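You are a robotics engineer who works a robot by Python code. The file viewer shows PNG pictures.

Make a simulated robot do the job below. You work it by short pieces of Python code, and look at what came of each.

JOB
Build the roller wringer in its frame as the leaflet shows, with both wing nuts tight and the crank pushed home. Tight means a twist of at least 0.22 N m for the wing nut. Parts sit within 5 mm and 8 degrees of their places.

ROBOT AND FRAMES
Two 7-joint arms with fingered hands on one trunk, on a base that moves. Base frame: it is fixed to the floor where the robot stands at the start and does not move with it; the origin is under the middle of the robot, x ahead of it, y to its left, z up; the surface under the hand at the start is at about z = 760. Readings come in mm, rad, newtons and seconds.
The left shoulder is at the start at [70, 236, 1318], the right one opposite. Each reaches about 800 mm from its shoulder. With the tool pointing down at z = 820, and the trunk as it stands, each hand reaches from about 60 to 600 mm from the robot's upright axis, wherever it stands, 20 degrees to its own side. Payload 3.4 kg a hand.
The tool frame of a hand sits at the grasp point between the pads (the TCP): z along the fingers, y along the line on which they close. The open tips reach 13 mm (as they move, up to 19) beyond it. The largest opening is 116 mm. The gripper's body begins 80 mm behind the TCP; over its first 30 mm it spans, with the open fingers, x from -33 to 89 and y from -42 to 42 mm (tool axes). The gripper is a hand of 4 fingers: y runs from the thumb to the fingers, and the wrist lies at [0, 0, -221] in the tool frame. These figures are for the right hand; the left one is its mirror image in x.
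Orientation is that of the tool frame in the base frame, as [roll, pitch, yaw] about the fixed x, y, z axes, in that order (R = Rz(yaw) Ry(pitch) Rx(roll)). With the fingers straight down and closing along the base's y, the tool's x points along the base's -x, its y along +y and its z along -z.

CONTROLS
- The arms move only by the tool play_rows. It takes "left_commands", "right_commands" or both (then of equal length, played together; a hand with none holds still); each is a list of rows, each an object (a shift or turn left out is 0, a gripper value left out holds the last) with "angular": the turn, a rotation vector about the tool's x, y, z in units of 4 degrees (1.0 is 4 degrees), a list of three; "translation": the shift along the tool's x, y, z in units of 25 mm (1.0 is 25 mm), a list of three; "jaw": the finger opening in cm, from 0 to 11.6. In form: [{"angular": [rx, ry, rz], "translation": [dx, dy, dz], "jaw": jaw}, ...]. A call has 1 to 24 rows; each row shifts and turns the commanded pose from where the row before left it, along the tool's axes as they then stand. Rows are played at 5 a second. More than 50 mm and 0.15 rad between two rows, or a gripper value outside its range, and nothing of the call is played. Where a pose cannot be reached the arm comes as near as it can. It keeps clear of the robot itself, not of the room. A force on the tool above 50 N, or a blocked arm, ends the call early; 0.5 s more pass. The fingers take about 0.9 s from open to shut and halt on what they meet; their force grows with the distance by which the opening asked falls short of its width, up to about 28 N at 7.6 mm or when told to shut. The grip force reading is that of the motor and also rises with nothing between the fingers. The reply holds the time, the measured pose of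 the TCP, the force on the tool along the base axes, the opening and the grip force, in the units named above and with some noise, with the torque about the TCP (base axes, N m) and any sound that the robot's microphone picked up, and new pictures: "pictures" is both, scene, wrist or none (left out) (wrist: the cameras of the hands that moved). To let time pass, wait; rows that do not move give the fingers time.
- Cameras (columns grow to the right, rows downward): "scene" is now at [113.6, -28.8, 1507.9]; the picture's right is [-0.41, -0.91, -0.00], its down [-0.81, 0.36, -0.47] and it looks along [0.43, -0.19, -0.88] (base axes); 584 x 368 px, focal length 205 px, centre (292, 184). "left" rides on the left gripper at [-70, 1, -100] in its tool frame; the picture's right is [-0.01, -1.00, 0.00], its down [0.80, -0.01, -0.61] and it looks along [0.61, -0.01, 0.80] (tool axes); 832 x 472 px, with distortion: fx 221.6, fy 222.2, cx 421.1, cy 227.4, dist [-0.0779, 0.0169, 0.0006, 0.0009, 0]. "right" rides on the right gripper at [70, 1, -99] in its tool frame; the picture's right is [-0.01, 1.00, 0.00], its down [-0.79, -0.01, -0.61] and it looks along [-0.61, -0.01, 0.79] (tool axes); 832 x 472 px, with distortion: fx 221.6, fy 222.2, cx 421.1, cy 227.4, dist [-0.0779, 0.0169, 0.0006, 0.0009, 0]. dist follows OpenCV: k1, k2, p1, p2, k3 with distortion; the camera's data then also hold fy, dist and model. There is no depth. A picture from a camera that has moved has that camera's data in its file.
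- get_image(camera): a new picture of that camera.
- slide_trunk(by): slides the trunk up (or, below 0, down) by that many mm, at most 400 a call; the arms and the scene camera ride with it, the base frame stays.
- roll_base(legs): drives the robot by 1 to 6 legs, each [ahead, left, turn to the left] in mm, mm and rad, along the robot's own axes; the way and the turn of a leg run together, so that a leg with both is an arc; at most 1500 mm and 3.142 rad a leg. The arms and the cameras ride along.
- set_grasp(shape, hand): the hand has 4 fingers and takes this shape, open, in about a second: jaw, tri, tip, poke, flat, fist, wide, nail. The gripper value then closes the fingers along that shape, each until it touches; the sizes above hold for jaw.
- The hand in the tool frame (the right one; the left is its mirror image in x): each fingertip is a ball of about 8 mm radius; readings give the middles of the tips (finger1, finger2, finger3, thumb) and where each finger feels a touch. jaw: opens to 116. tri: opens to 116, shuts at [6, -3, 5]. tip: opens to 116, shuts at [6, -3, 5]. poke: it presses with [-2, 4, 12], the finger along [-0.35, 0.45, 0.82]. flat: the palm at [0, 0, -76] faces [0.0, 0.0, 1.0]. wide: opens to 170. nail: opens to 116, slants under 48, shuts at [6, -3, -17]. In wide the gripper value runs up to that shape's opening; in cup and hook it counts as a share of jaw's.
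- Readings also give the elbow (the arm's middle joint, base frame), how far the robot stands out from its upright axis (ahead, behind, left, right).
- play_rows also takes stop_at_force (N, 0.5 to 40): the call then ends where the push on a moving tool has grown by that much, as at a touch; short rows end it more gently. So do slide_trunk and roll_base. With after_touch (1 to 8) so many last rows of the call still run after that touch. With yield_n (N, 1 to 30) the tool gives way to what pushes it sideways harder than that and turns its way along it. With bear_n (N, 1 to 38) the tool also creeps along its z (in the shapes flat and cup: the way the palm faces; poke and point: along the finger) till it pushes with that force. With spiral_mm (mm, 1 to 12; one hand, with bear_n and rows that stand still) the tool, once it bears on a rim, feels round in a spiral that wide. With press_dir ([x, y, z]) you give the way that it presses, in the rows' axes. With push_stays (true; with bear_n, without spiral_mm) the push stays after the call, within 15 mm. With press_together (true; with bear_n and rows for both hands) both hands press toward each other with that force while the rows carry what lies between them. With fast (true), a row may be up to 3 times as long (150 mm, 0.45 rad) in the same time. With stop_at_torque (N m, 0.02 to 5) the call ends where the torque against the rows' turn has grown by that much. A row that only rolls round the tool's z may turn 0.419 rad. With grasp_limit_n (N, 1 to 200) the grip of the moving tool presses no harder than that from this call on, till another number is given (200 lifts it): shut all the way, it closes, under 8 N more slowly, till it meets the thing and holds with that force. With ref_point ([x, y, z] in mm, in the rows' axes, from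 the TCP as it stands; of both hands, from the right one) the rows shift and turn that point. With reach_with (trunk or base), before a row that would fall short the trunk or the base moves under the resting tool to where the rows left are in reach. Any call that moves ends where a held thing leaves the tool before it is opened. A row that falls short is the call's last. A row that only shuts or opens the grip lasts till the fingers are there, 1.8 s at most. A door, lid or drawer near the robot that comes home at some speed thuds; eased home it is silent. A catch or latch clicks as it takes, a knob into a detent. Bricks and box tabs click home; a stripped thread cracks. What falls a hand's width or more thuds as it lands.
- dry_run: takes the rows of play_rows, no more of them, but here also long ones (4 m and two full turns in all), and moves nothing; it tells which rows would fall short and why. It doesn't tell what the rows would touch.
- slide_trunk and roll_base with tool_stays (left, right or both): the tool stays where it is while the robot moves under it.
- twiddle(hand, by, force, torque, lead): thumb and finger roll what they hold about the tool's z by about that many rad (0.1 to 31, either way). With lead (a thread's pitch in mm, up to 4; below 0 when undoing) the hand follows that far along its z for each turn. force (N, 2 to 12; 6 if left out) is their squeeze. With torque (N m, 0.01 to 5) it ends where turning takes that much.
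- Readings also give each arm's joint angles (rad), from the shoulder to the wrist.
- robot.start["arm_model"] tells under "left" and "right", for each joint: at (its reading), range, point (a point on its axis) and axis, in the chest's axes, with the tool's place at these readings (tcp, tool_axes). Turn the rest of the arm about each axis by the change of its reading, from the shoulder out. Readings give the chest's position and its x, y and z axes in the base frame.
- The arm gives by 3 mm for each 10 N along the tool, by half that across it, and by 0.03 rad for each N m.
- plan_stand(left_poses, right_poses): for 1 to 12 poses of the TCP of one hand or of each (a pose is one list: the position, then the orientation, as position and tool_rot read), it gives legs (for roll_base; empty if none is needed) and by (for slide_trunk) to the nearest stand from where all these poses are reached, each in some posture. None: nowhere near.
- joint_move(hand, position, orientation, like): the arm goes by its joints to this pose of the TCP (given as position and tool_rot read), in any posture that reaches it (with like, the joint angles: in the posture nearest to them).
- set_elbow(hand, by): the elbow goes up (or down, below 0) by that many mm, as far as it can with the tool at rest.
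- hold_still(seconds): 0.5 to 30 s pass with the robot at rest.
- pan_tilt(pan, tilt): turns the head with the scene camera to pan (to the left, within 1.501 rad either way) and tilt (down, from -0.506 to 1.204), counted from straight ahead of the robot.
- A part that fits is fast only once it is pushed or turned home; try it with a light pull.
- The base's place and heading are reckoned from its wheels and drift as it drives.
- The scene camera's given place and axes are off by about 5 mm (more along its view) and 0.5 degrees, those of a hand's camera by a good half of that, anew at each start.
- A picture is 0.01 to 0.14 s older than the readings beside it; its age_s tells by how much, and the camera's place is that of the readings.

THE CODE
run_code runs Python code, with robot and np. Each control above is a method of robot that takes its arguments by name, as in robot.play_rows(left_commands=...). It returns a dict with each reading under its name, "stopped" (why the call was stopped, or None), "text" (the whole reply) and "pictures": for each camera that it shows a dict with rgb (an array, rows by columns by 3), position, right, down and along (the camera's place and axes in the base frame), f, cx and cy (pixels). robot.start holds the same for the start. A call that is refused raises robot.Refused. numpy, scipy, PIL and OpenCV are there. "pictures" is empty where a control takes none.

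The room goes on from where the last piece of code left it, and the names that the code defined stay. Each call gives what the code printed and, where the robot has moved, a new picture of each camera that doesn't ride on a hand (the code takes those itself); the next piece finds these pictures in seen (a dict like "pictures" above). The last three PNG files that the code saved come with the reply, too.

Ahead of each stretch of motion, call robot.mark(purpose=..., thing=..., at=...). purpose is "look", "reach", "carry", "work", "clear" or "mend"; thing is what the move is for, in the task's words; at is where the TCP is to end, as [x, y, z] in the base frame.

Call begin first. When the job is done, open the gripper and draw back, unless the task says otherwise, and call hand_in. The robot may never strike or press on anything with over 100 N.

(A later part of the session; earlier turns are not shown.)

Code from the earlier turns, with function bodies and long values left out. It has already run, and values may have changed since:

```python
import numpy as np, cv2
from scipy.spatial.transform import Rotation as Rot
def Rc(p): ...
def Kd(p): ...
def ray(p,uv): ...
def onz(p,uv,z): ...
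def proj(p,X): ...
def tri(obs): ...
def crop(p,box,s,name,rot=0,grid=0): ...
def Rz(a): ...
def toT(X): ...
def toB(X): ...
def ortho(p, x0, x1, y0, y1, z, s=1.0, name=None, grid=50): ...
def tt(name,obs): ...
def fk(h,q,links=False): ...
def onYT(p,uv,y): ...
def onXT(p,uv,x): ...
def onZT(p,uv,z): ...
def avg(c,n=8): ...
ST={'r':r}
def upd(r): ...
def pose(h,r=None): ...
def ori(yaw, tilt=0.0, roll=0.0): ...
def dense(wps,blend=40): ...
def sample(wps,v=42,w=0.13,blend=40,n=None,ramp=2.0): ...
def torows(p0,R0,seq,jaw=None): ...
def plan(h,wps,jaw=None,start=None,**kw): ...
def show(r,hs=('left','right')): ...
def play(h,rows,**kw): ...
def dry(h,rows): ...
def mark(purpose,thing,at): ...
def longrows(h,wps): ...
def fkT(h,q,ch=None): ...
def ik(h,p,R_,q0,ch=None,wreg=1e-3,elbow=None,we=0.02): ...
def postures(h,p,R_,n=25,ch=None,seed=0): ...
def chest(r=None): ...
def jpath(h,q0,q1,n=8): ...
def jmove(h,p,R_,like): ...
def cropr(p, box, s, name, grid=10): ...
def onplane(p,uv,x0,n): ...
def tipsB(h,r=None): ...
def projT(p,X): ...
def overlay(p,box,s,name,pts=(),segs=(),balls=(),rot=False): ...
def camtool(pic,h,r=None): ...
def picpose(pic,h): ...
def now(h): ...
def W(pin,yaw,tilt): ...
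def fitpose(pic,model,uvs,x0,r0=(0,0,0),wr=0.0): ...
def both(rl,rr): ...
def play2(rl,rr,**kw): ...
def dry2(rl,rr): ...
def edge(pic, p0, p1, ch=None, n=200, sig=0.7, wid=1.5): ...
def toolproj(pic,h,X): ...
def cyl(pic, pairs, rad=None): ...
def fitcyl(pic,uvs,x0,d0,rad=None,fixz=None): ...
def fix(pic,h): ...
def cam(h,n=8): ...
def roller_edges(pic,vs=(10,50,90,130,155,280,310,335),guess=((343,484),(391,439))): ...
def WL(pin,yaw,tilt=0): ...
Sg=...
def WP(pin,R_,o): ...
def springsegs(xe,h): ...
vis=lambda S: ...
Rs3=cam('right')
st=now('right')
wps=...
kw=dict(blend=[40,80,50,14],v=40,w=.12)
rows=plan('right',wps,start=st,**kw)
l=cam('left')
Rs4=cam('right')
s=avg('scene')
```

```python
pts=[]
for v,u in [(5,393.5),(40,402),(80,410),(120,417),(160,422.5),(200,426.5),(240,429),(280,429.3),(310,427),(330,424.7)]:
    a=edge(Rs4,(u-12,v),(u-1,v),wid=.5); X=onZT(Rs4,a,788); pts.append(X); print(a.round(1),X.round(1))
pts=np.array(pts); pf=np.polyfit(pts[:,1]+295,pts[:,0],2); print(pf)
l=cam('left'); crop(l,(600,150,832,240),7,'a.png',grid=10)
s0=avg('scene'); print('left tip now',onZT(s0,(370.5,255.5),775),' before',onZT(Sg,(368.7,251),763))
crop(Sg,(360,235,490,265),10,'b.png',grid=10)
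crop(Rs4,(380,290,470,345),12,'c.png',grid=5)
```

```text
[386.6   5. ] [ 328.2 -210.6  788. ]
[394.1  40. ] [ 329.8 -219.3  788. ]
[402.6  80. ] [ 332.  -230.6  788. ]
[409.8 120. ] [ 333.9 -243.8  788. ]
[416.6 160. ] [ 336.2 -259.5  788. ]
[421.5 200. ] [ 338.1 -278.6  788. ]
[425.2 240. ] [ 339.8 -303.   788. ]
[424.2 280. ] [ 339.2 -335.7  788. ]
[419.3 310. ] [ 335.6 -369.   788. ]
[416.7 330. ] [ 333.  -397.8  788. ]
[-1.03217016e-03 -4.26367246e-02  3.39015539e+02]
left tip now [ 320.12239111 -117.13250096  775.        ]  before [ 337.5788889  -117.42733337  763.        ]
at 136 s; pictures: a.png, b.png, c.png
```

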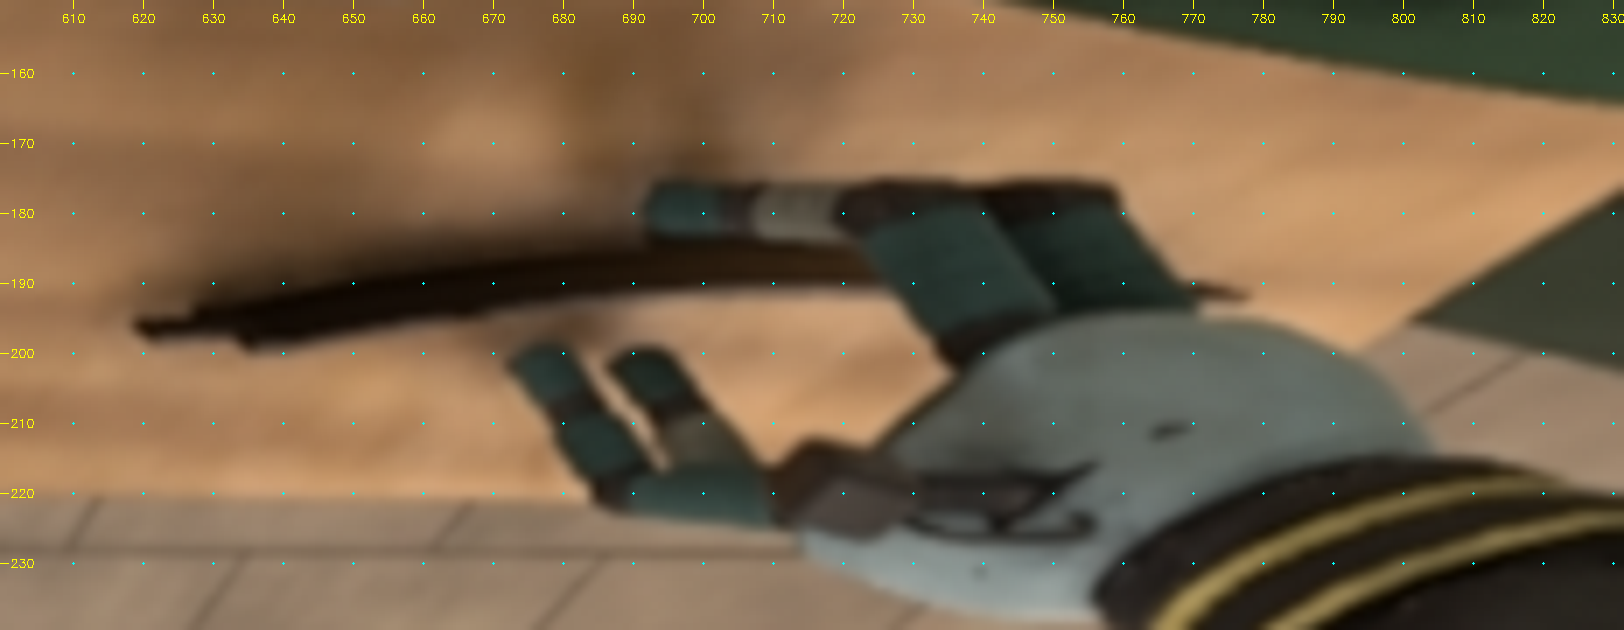

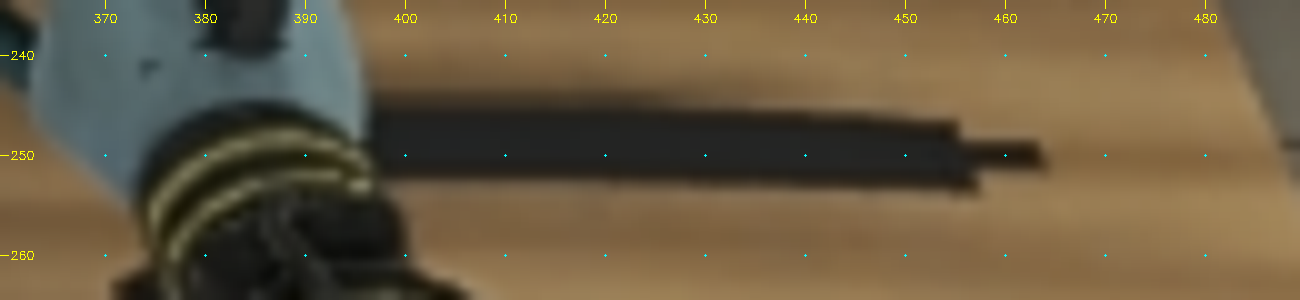

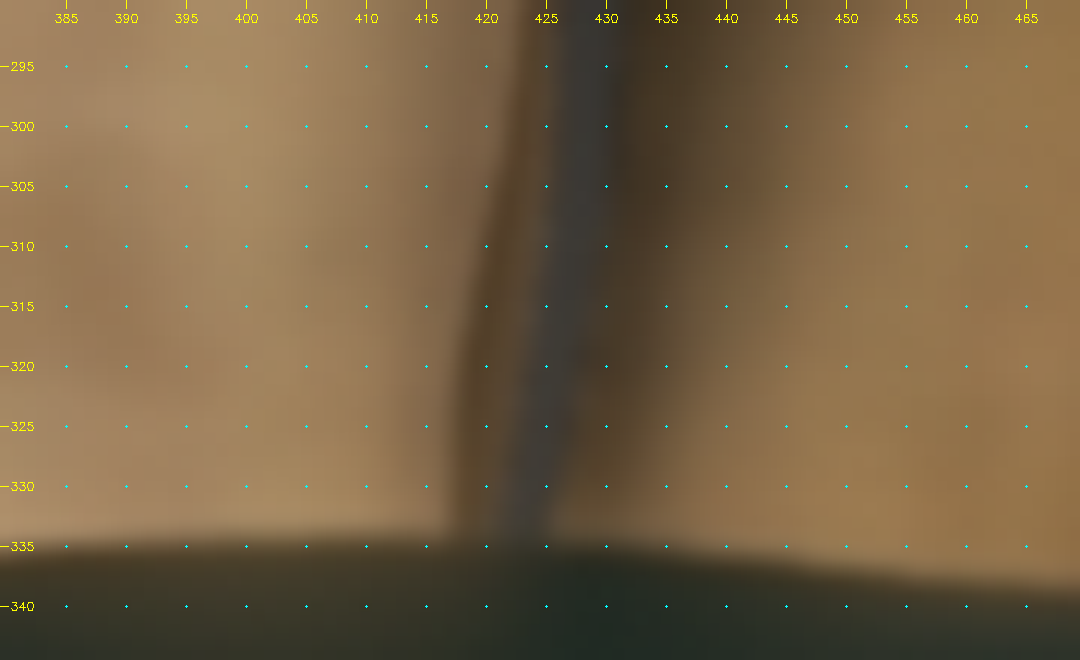

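```python
pts=np.array([onZT(Rs4,(u,v),788) for v,u in [(5,393.3),(40,400.7),(80,408.5),(120,415.5),(160,421.6),(200,426),(240,428.8),(280,429.2),(310,426.8),(330,423.5)]])
pf=np.polyfit(pts[:,1]+295.5,pts[:,0],2); print(pts.round(1),pf,np.polyval(pf,pts[:,1]+295.5)-pts[:,0])
print('tabs by left cam',onZT(l,(619,196),774),onZT(l,(777.5,191.5),774))
yawS=-90+np.degrees(-pf[1]); print(yawS)
def Rsp(theta,yaw=0.5): return Rz(np.radians(yaw))@Rot.from_euler('y',-np.radians(theta)).as_matrix()@ori(-90)
print(Rsp(82).round(2))
st=now('right')
G=(np.array([pf[2]-0.3,-295.5,784.]),ori(yawS))
wps=[G,(G[0]+[0,0,90],Rsp(3,2)),(np.array([385,-150,1030.]),Rsp(40)),(np.array([435,77,1070.]),Rsp(80)),(np.array([497,77,1070.]),Rsp(82)),(np.array([497,77,1025.]),Rsp(82)),(np.array([497,77,985.]),Rsp(82))]
dry('right',torows(*st,wps))
postures('right',*wps[-1],20); print(); postures('right',*wps[-3],20); print(ST['r']['right_joint angles'])
```

```text
[[ 330.2 -210.7  788. ]
 [ 331.9 -219.3  788. ]
 [ 334.  -230.7  788. ]
 [ 336.1 -243.8  788. ]
 [ 338.3 -259.5  788. ]
 [ 340.1 -278.6  788. ]
 [ 341.7 -303.   788. ]
 [ 342.3 -335.7  788. ]
 [ 340.9 -369.   788. ]
 [ 338.4 -397.8  788. ]] [-8.55694714e-04 -5.83153450e-02  3.41357109e+02] [ 0.07922314  0.02180356 -0.01800371 -0.05239924 -0.12374096 -0.00972147
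  0.06183046  0.04314555  0.07285652 -0.07499384]
tabs by left cam [ 323.02695427 -110.58073591  774.        ] [ 342.78594072 -478.34524938  774.        ]
-86.65877684805531
[[-0.01  0.14  0.99]
 [ 1.    0.    0.01]
 [-0.    0.99 -0.14]]
7 rows: right hand would fall short: row 3, 4, 5 (row 3: joint 4 at its end (1 is at the shoulder); short by 32.0 mm and 0.087 rad; another posture of the arm reaches the last pose; with reach_with the robot looks for a place from which the rows are in reach)
right fingertips at the last pose, as now bent (base frame): [[500.0, -120.0, 1012.0], [485.0, -154.0, 1013.0], [478.0, -151.0, 954.0], [493.0, -116.0, 954.0]]
   [-0.36  0.32 -0.74  1.81 -1.63 -0.78  1.76] elbow [  77. -132. 1113.] margin 0.7
   [ 0.    0.55 -1.18  1.81  1.82  1.15 -1.34] elbow [ 162. -186. 1123.] margin 0.7
   [-0.57  0.01 -0.44  1.81 -2.06 -0.45  1.92] elbow [  25.  -55. 1125.] margin 0.41
   [ 0.18  0.6  -1.38  1.81 -1.21 -1.28  1.85] elbow [ 200. -196. 1132.] margin 0.7
   [-0.63 -0.15 -0.34  1.82  0.73  0.34 -0.99] elbow [  13.  -17. 1136.] margin 0.26
   [ 0.79  0.51 -2.09  1.81  2.34  1.69 -1.04] elbow [ 320. -176. 1183.] margin 0.32
   [ 0.91  0.44 -2.23  1.81 -0.69 -1.77  2.19] elbow [ 343. -160. 1198.] margin 0.24
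   [ 1.17  0.16 -2.57  1.81 -0.3  -1.93  2.5 ] elbow [ 392.  -94. 1242.] margin 0.0

   [-0.41  0.36 -0.73  2.14 -1.37 -0.81  1.39] elbow [  66. -144. 1120.] margin 0.38
   [-0.42  0.34 -0.72  2.14 -1.38 -0.79  1.38] elbow [  63. -140. 1120.] margin 0.38
   [-0.07  0.6  -1.06  2.14  1.94  1.14 -1.64] elbow [ 147. -199. 1129.] margin 0.37
   [ 0.2   0.69 -1.33  2.14 -1.09 -1.34  1.6 ] elbow [ 203. -217. 1146.] margin 0.38
   [-0.78 -0.27 -0.37  2.14 -1.93 -0.15  1.5 ] elbow [ -15.   16. 1165.] margin 0.13
   [-0.81 -0.33 -0.35  2.14  0.93  0.09 -1.4 ] elbow [ -15.   32. 1173.] margin 0.07
   [ 0.78  0.66 -1.9   2.14  2.31  1.68 -1.31] elbow [ 307. -212. 1197.] margin 0.33
   [ 1.06  0.54 -2.18  2.14 -0.64 -1.84  2.01] elbow [ 357. -187. 1235.] margin 0.17
   [ 1.39  0.25 -2.5   2.14 -0.25 -2.01  2.38] elbow [ 411. -116. 1298.] margin 0.0
[0.0, 1.227, -0.97, 1.447, 1.15, -0.623, 0.279]
at 136 s; pictures: scene
```

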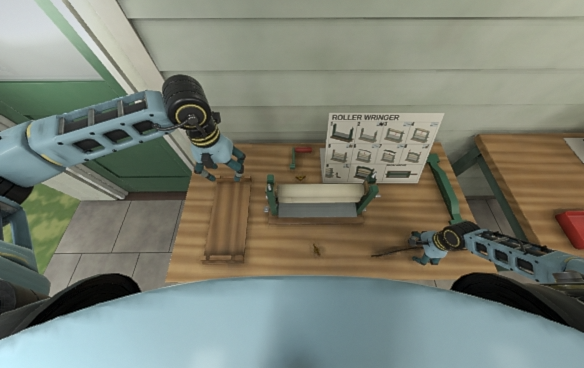

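```python
st=now('right')
G=(np.array([341.3,-295.2,784.]),ori(-86.8))
mark('reach','leaf spring',G[0])
r=play('right',plan('right',[G],start=st,n=3,jaw=[3.4,2.4,1.6])+[{'jaw':0}],grasp_limit_n=20)
Rs5=cam('right'); crop(Rs5,(300,0,540,345),3,'a.png',grid=20); print(now('right')[0])
```

```text
t 139.2 stopped: None
right pos [ 341.3 -297.5  781.9] z [-0.004  0.002 -1.   ] y [ 0.999  0.053 -0.004] F [-0.8 -0.   1. ] M [-0.03 -0.03  0.  ] open 6.7 grip 19.6
  tips [[18.3, 8.1, 2.2], [-19.0, 7.3, 2.0], [-19.1, -6.3, 1.4], [19.4, -6.4, 2.4]] q [0.017, 1.229, -0.97, 1.44, 1.171, -0.637, 0.204] elbow [ 167. -315. 1253.]
  | right_touch: [[17.8, 3.2, 3.0], [-18.1, 2.4, 2.0], [-18.5, -1.2, 0.6], [18.3, -1.2, 3.2]]
  | right joints allow a turn about the tool's z of: [5.061, -3.316]
  | trunk travel left (down, up): [-876.0, 64.0]
[ 341.90274059 -297.54137056  782.84166351]
at 139 s; pictures: scene, a.png
```

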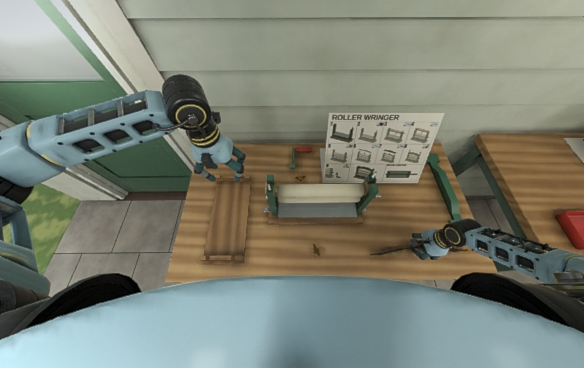

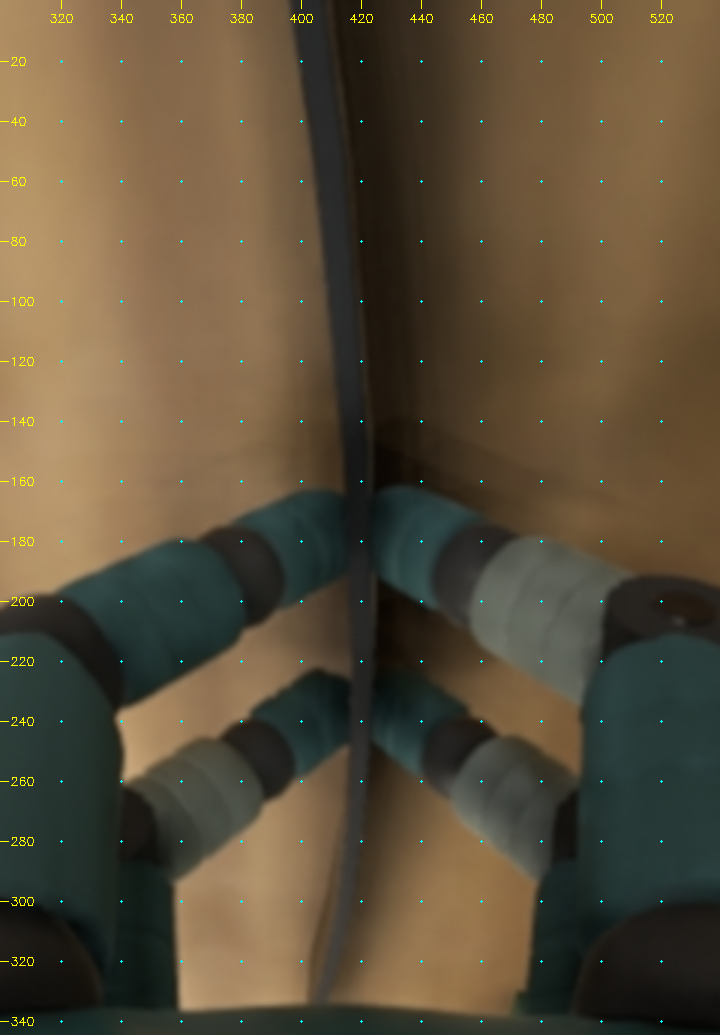

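```python
st=now('right')
wps=[(st[0]+[0,0,70],Rsp(4,3)),(np.array([405,-150,925.]),Rsp(55)),(np.array([430,74.4,1000.]),Rsp(82)),(np.array([440,74.4,1062.]),Rsp(82)),(np.array([496.8,74.4,1060.]),Rsp(82)),(np.array([496.8,74.4,1024.]),Rsp(82))]
kw=dict(blend=[30,70,50,25,12],v=38,w=.12)
for p,R_ in sample([st]+wps,**kw): print(p.round(),np.linalg.norm(p-221*R_[:,2]-[150,-67,1367]).round(),(p+R_@[180,-14,8]).round())
rows=plan('right',wps,start=st,**kw); d=dry('right',rows)
dry('right',rows[:-1]+torows(*wps[-1],[(np.array([496.8,74.4,984.]),Rsp(82))]))
```

```text
[ 342. -298.  792.] 464.0 [ 319. -118.  784.]
[ 342. -298.  819.] 441.0 [ 319. -118.  811.]
[ 346. -288.  853.] 410.0 [ 323. -109.  844.]
[ 350. -278.  862.] 392.0 [330. -99. 851.]
[ 358. -260.  871.] 373.0 [340. -81. 859.]
[ 366. -241.  881.] 358.0 [350. -61. 867.]
[ 374. -222.  890.] 346.0 [361. -42. 875.]
[ 382. -203.  899.] 337.0 [371. -23. 883.]
[ 390. -183.  908.] 332.0 [382.  -3. 892.]
[ 397. -162.  918.] 331.0 [391.  18. 901.]
[ 403. -137.  928.] 331.0 [400.  43. 912.]
[ 410. -104.  940.] 327.0 [408.  76. 924.]
[414. -70. 952.] 327.0 [414. 110. 936.]
[418. -36. 963.] 331.0 [418. 144. 947.]
[421.  -2. 974.] 339.0 [423. 178. 959.]
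[425.  32. 986.] 350.0 [428. 212. 970.]
[ 430.   61. 1003.] 362.0 [434. 241. 988.]
[ 436.   74. 1034.] 339.0 [ 440.  254. 1019.]
[ 456.   74. 1061.] 321.0 [ 461.  254. 1046.]
[ 492.   74. 1059.] 334.0 [ 496.  254. 1044.]
[ 497.   74. 1033.] 357.0 [ 501.  254. 1018.]
[ 497.   74. 1024.] 365.0 [ 501.  254. 1009.]
22 rows: every row is in reach
right fingertips at the last pose, as now bent (base frame): [[493.0, -116.0, 1031.0], [478.0, -150.0, 1031.0], [476.0, -149.0, 1017.0], [492.0, -115.0, 1017.0]]
22 rows: every row is in reach
right fingertips at the last pose, as now bent (base frame): [[493.0, -116.0, 1000.0], [478.0, -150.0, 1000.0], [476.0, -149.0, 986.0], [492.0, -115.0, 986.0]]
at 139 s; pictures: scene
```

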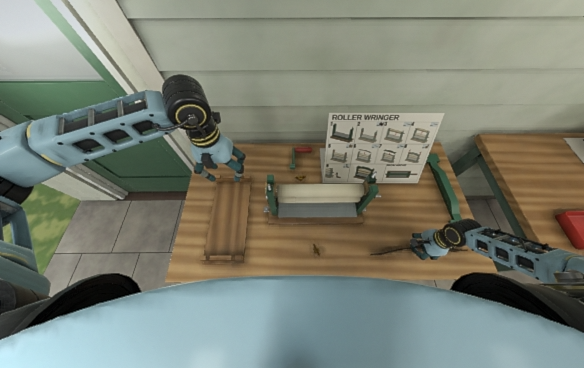

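```python
mark('carry','leaf spring',[496.8,74.4,986])
wps=wps[:-2]+[(np.array([496.8,74.4,1056.]),Rsp(82))]
kw['blend']=[30,70,50,25]
r=play('right',plan('right',wps,start=st,**kw))
Rt=cam('right'); crop(Rt,(250,0,600,345),3,'a.png',grid=20); print(now('right'))
Lt=cam('left'); crop(Lt,(490,50,832,220),5,'b.png',grid=20)
St=avg('scene'); crop(St,(250,150,410,240),9,'c.png',grid=10)
```

```text
t 143.9 stopped: None
right pos [ 494.9   76.7 1056.5] z [ 0.99   0.017 -0.138] y [0.138 0.007 0.99 ] F [ 0.5 -0.1 -2.6] M [ 0.04  0.03 -0.02] open 7.2 grip 20.3
  tips [[18.3, 8.1, 2.2], [-19.0, 7.3, 2.0], [-18.9, -5.8, 0.4], [18.7, -6.1, 2.4]] q [0.007, 0.637, -1.162, 2.103, -1.204, -1.201, 1.578] elbow [ 161. -206. 1134.]
  | right_touch: [[18.2, 3.4, 3.2], [-18.3, 3.1, 2.2], [-18.5, -1.6, 1.7], [19.5, -0.5, 3.2]]
  | right joints allow a turn about the tool's z of: [1.571, -5.411]
  | trunk travel left (down, up): [-876.0, 64.0]
(array([ 494.45461635,   78.09639522, 1057.10386282]), array([[-0.01721291,  0.13585011,  0.99057986],
       [ 0.9998423 ,  0.00666857,  0.01645932],
       [-0.00436975,  0.99070696, -0.13594348]]))
at 144 s; pictures: scene, a.png, b.png, c.png
```

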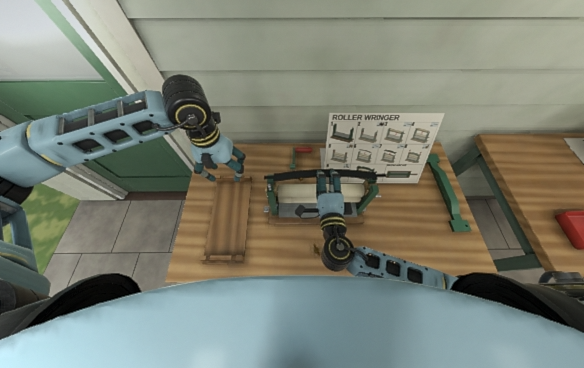

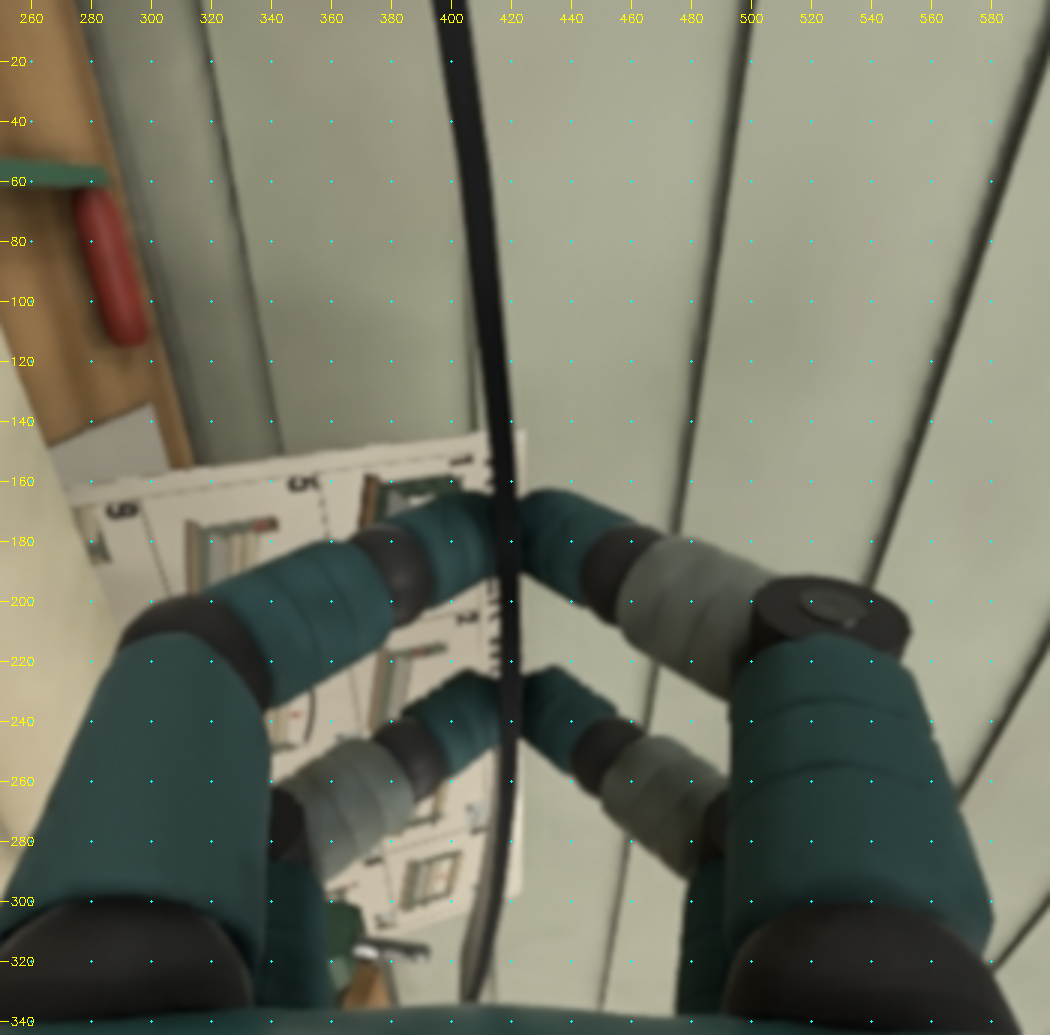

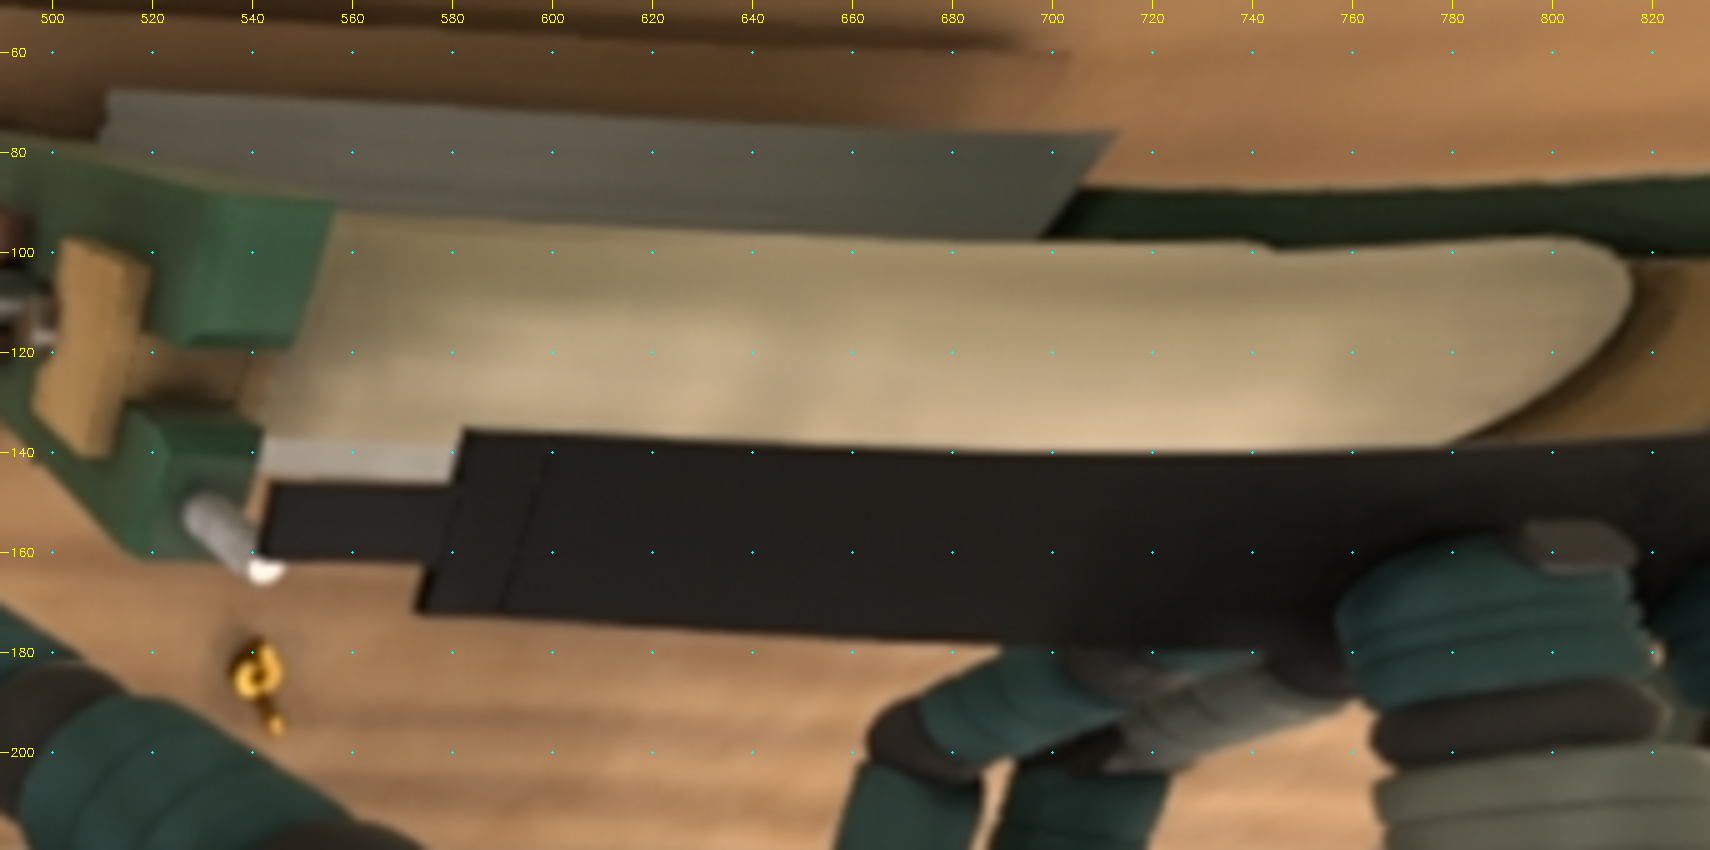

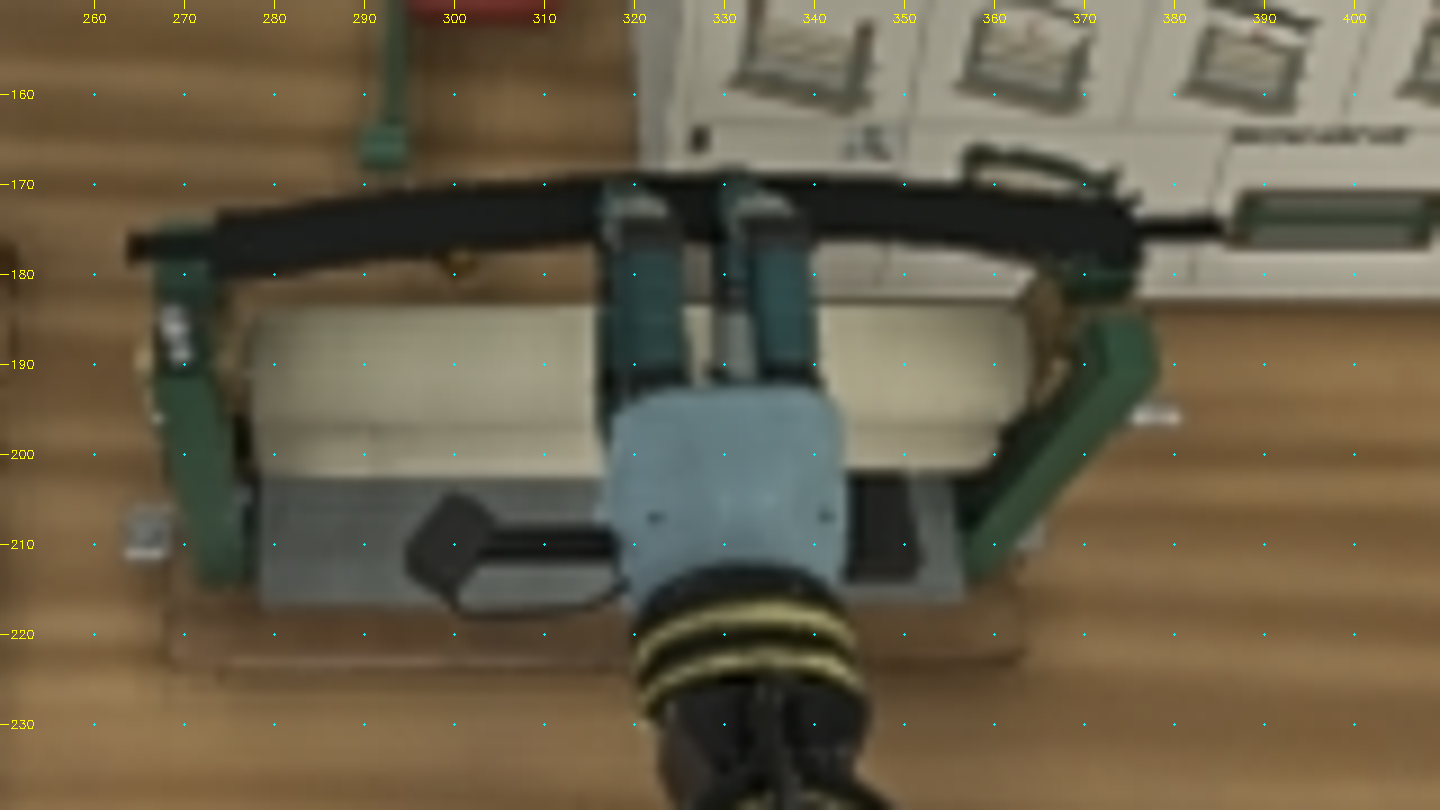

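```python
for z in (1036,1040,1044,1048):
    a,b=onZT(Lt,(582,135.3),z+2),onZT(Lt,(572.5,172),z-2); t=onZT(Lt,(542.3,153.7),z)
    print(z,'shoulder',((a+b)/2).round(1),np.linalg.norm(a-b).round(1),'tip',t.round(1),'| scene L',onZT(St,(263.7,177),z).round(1),'R',onZT(St,(385.5,175),z).round(1),'Rsh',onZT(St,(376.2,175.2),z).round(1),'Lsh',onZT(St,(273.5,176.8),z).round(1))
print('posts left cam',onZT(Lt,(547,89.5),990),onZT(Lt,(527,162),990),'stud',onZT(Lt,(542.5,163),1019))
print('scene: L post back',onZT(St,(270.3,174),990),'L stud',onZT(St,(268.5,184),1019),'R front post',onZT(St,(374.5,188.5),990))
# spring's far edge in the left camera
for u in (600,660,720,780,825):
    e=edge(Lt,(u,132),(u,146)); Y=onZT(Lt,e,1050)[1]
    for i in range(3):
        z=1044.5+14.5*(1-((Y-80)/150)**2); X=onZT(Lt,e,z); Y=X[1]
    print(u,X.round(1))
for u in (268,380): print(u,edge(St,(u,172),(u,176.5),wid=.5),edge(St,(u,175.5),(u,180),wid=.5))
```

```text
1036 shoulder [ 497.   226.2 1036. ] 31.2 tip [ 496.6  254.3 1036. ] | scene L [ 499.8  254.6 1036. ] R [ 507.6 -105.7 1036. ] Rsh [ 506.8  -78.  1036. ] Lsh [ 500.5  225.8 1036. ]
1040 shoulder [ 498.3  229.1 1040. ] 30.5 tip [ 497.9  256.6 1040. ] | scene L [ 497.5  254.  1040. ] R [ 505.2 -103.5 1040. ] Rsh [ 504.5  -76.1 1040. ] Lsh [ 498.2  225.4 1040. ]
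1044 shoulder [ 499.6  232.1 1044. ] 29.8 tip [ 499.2  258.9 1044. ] | scene L [ 495.2  253.3 1044. ] R [ 502.9 -101.4 1044. ] Rsh [ 502.1  -74.2 1044. ] Lsh [ 495.9  224.9 1044. ]
1048 shoulder [ 500.8  235.1 1048. ] 29.1 tip [ 500.5  261.1 1048. ] | scene L [ 492.9  252.7 1048. ] R [ 500.5  -99.3 1048. ] Rsh [ 499.7  -72.3 1048. ] Lsh [ 493.6  224.5 1048. ]
posts left cam [536.35050985 241.56757414 990.        ] [472.75346276 240.84743202 990.        ] stud [ 483.01231447  241.65133097 1019.        ]
scene: L post back [537.53323878 241.44609628 990.        ] L stud [ 485.50719998  241.38774678 1019.        ] R front post [485.95189703 -85.43248582 990.        ]
600 [ 514.4  222.5 1045.9]
660 [ 516.2  183.3 1052.1]
720 [ 517.6  145.6 1056.2]
780 [ 519.3  113.  1058.3]
825 [ 518.9   90.8 1058.9]
268 [268.         174.66834171] [268.         178.57537688]
380 [380.         173.28894472] [380.         176.81155779]
at 144 s; pictures: none, as the robot has not moved
```

```python
st=now('right'); Rn=Rz(np.radians(-0.4))@Rot.from_euler('x',0.007).as_matrix()@st[1]
r=play('right',plan('right',[(st[0]+[6.3,-1.1,-10],Rn),(st[0]+[6.3,-1.1,-41],Rn)],start=st,v=14,blend=5))
Rt2=cam('right'); crop(Rt2,(340,260,460,345),10,'a.png',grid=10); print(now('right'))
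Lt2=cam('left'); crop(Lt2,(490,70,650,180),9,'b.png',grid=10)
St2=avg('scene'); crop(St2,(250,160,410,220),10,'c.png',grid=10)
```

```text
t 146.4 stopped: None
right pos [ 499.3   73.6 1015.4] z [ 0.99   0.008 -0.138] y [ 0.138 -0.002  0.99 ] F [-0.4 -0.4 -3. ] M [0.   0.   0.04] open 6.6 grip 20.2
  tips [[18.3, 8.1, 2.2], [-19.0, 7.3, 2.0], [-18.9, -5.8, 0.4], [19.2, -5.6, 3.1]] q [0.024, 0.604, -1.189, 1.941, -1.257, -1.18, 1.717] elbow [ 165. -200. 1127.]
  | right_touch: [[18.6, 2.6, 2.7], [-18.9, 2.1, 1.9], [-17.9, -1.1, 1.9], [19.3, -0.8, 3.0]]
  | right joints allow a turn about the tool's z of: [1.222, -5.411]
  | trunk travel left (down, up): [-876.0, 64.0]
(array([ 500.44039317,   76.38905765, 1014.88404803]), array([[-0.01090899,  0.13762562,  0.99042424],
       [ 0.99993365, -0.0021628 ,  0.01131427],
       [ 0.00369922,  0.99048196, -0.1375929 ]]))
at 146 s; pictures: scene, a.png, b.png, c.png
```

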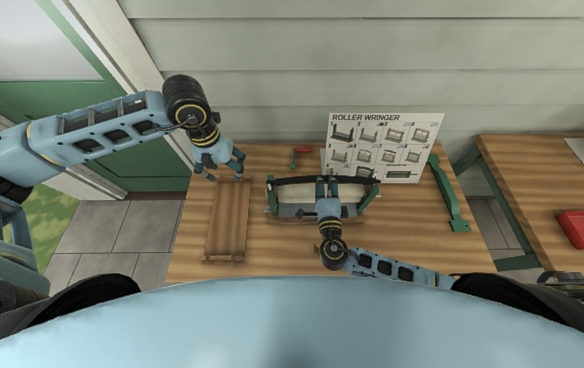

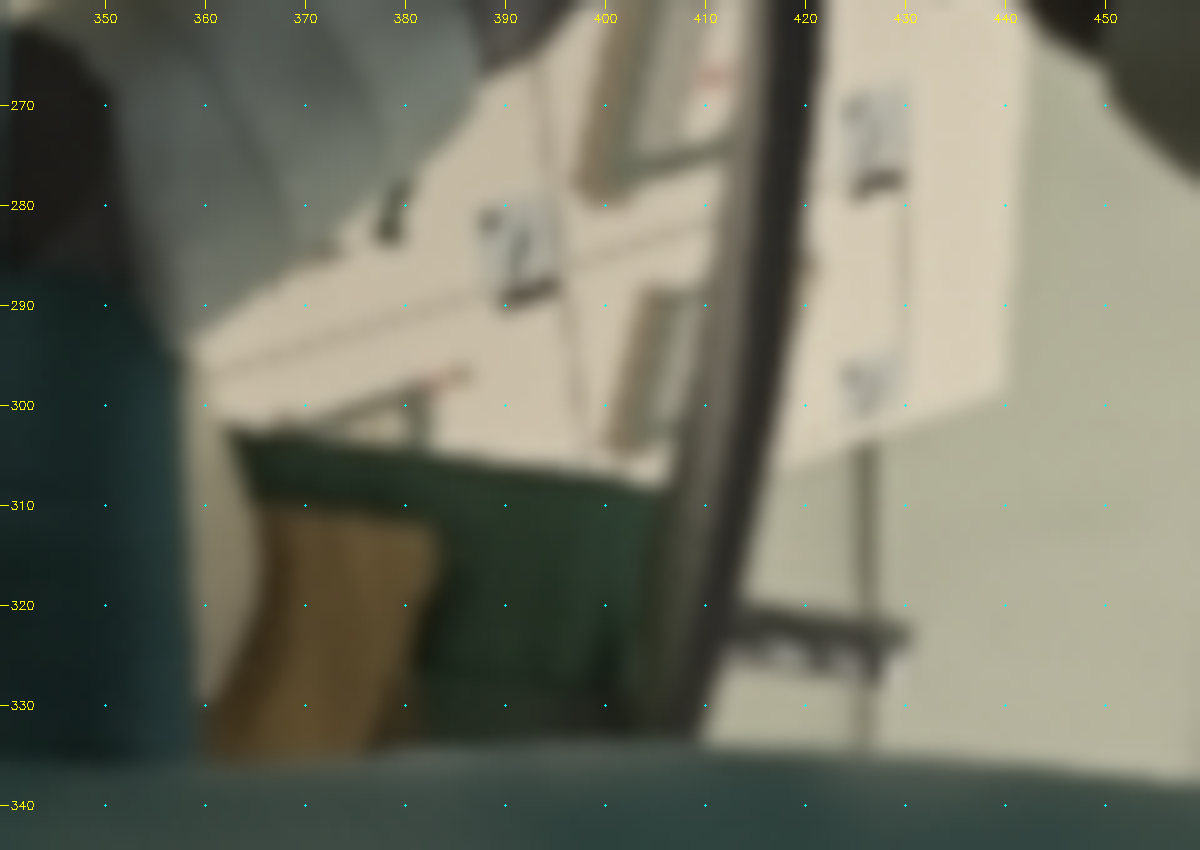

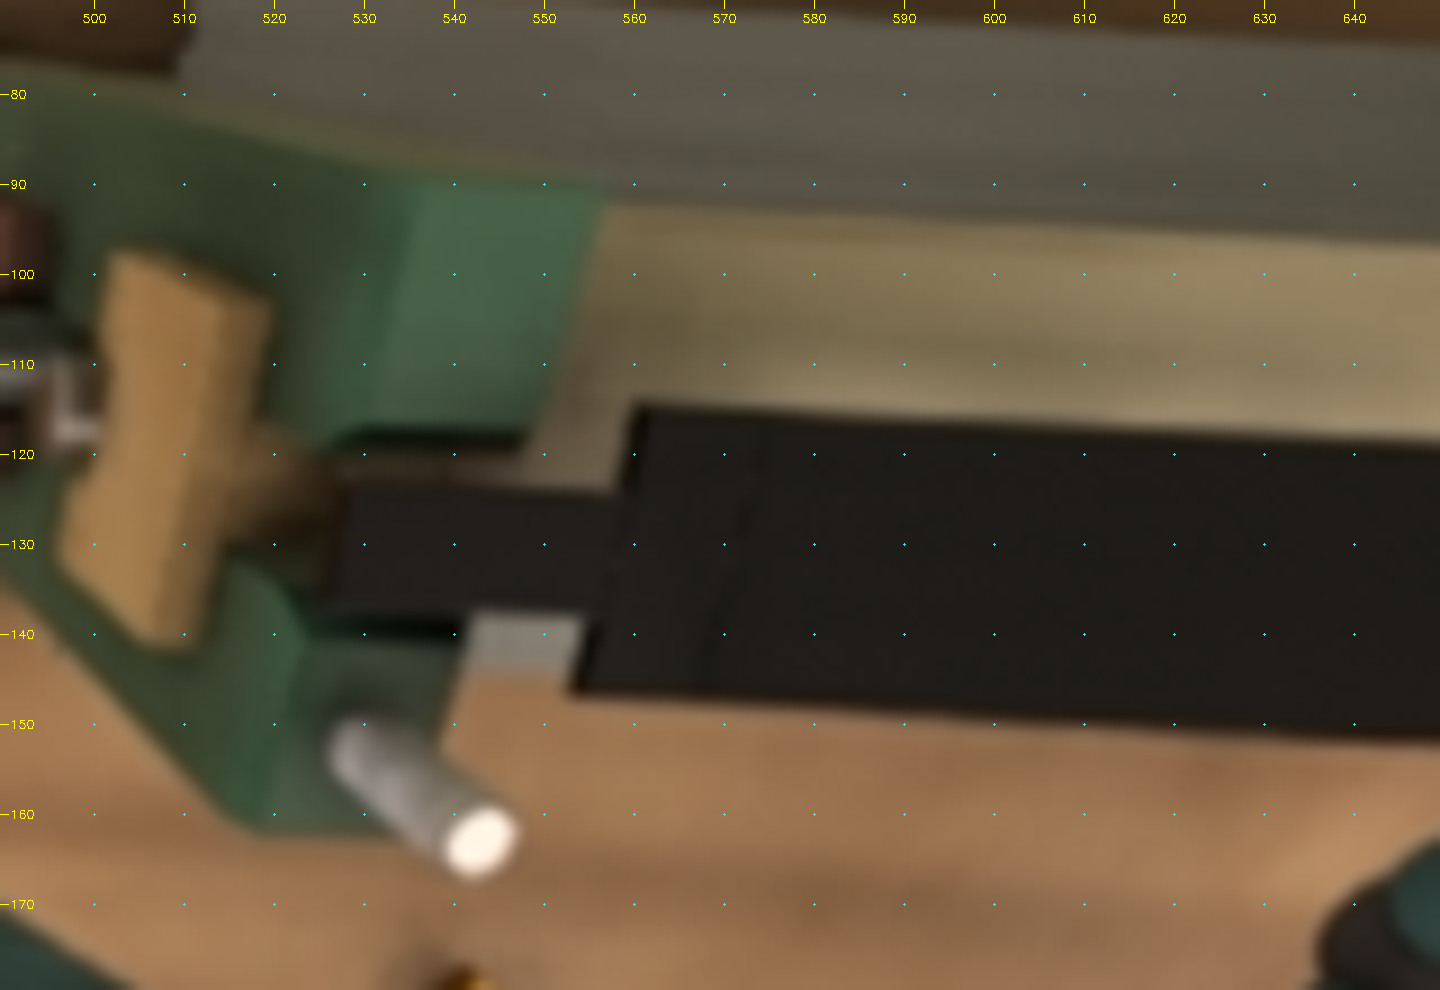

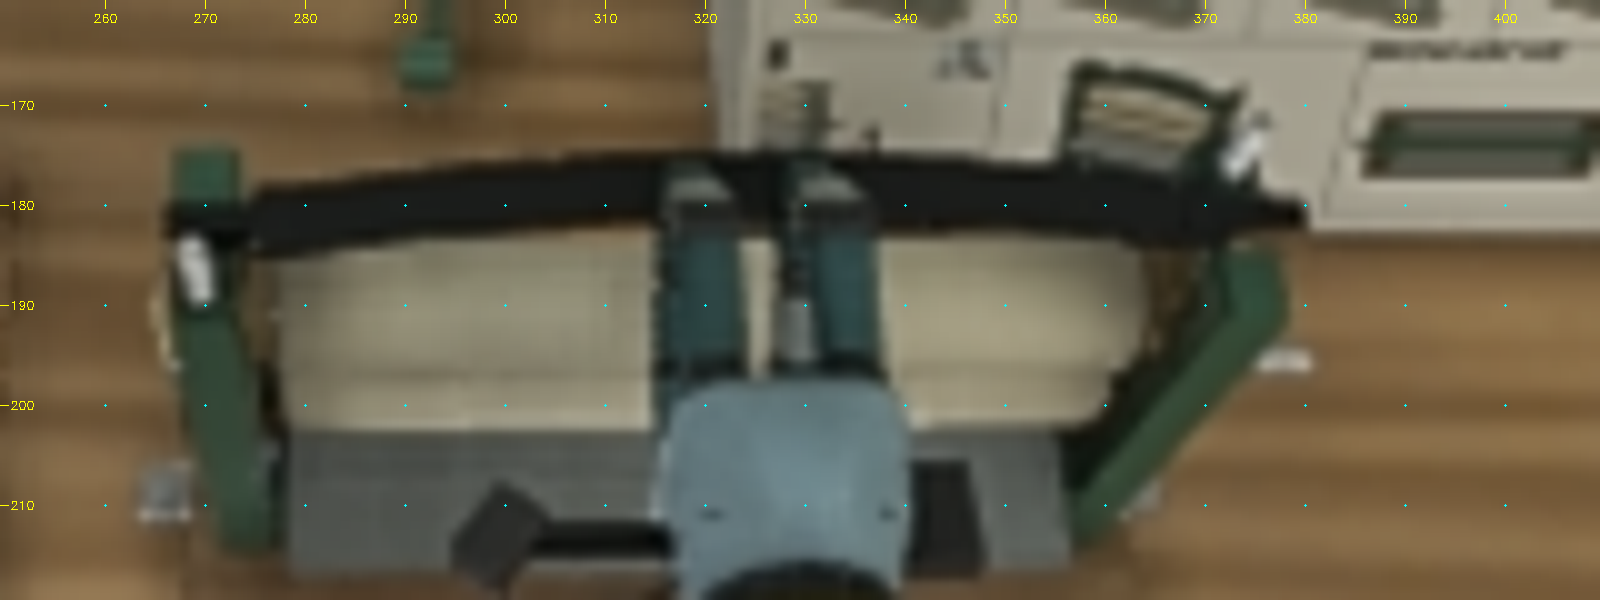

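```python
for z in (996,998,1000):
    print(z,'L tab',onZT(Lt2,(540,130.6),z).round(1),'shoulder',onZT(Lt2,(556.3,130.5),z).round(1),'scene L',onZT(St2,(266.3,181.5),z).round(1),'R',onZT(St2,(379,181),z).round(1))
print('slot L',(onZT(Lt2,(538,117),990)+onZT(Lt2,(532,140.7),990))/2, 'inner edge',onZT(Lt2,(556.7,90),990))
print('scene L post back',onZT(St2,(270,174.3),990),'R front post back edge',onZT(St2,(374,184.5),990),'R stud foot',onZT(St2,(373.3,176.3),990),'L stud foot',onZT(St2,(269.5,189.5),990))
```

```text
996 L tab [504.6 240.5 996. ] shoulder [505.4 225.4 996. ] scene L [507.  251.8 996. ] R [ 509.7 -101.8  996. ]
998 L tab [505.1 241.5 998. ] shoulder [505.8 226.6 998. ] scene L [505.9 251.5 998. ] R [ 508.6 -100.8  998. ]
1000 L tab [ 505.5  242.6 1000. ] shoulder [ 506.3  227.8 1000. ] scene L [ 504.8  251.2 1000. ] R [ 507.5  -99.9 1000. ]
slot L [504.31096579 242.47801003 990.        ] inner edge [536.65865268 233.17513447 990.        ]
scene L post back [536.7707445  242.30906007 990.        ] R front post back edge [500.40610972 -86.50420009 990.        ] R stud foot [530.19939974 -89.78673186 990.        ] L stud foot [481.99001473 240.9568619  990.        ]
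at 146 s; pictures: none, as the robot has not moved
```

```python
st=now('right')
r=play('right',plan('right',[(st[0]+[-0.3,0.9,-4],st[1]),(st[0]+[-0.3,0.9,-29],st[1])],start=st,v=4,blend=2),stop_at_force=3.5)
print(now('right')[0]-st[0])
Rt3=cam('right'); crop(Rt3,(250,100,520,345),4,'a.png',grid=20)
Lt3=cam('left'); crop(Lt3,(490,70,832,200),5,'b.png',grid=10)
```

```text
t 148.4 stopped: stopped in row 8 (right hand): the force on the tool changed by as much as was asked; the commanded pose now lies on the row's line, as far along as the tool got
right pos [500.2  76.6 998. ] z [ 0.99  0.01 -0.14] y [ 0.14  -0.006  0.99 ] F [-2.1  0.6 -3.2] M [ 0.07  0.06 -0.01] open 6.3 grip 19.9
  tips [[19.4, 6.9, 3.2], [-19.3, 7.9, 3.3], [-19.0, -5.8, 1.0], [18.0, -5.9, 3.1]] q [0.024, 0.578, -1.194, 1.874, -1.281, -1.168, 1.765] elbow [ 167. -195. 1127.]
  | right_touch: [[18.1, 1.8, 2.3], [-18.7, 2.4, 2.2], [-19.2, -1.0, 2.2], [18.7, -1.6, 3.2]]
  | right joints allow a turn about the tool's z of: [1.222, -5.411]
  | trunk travel left (down, up): [-876.0, 64.0]
  | stopped in row 8 (right hand): the force on the tool changed by as much as was asked; the commanded pose now lies on the row's line, as far along as the tool got
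[ -0.85738053   1.81048225 -15.7960482 ]
at 148 s; pictures: scene, a.png, b.png
```

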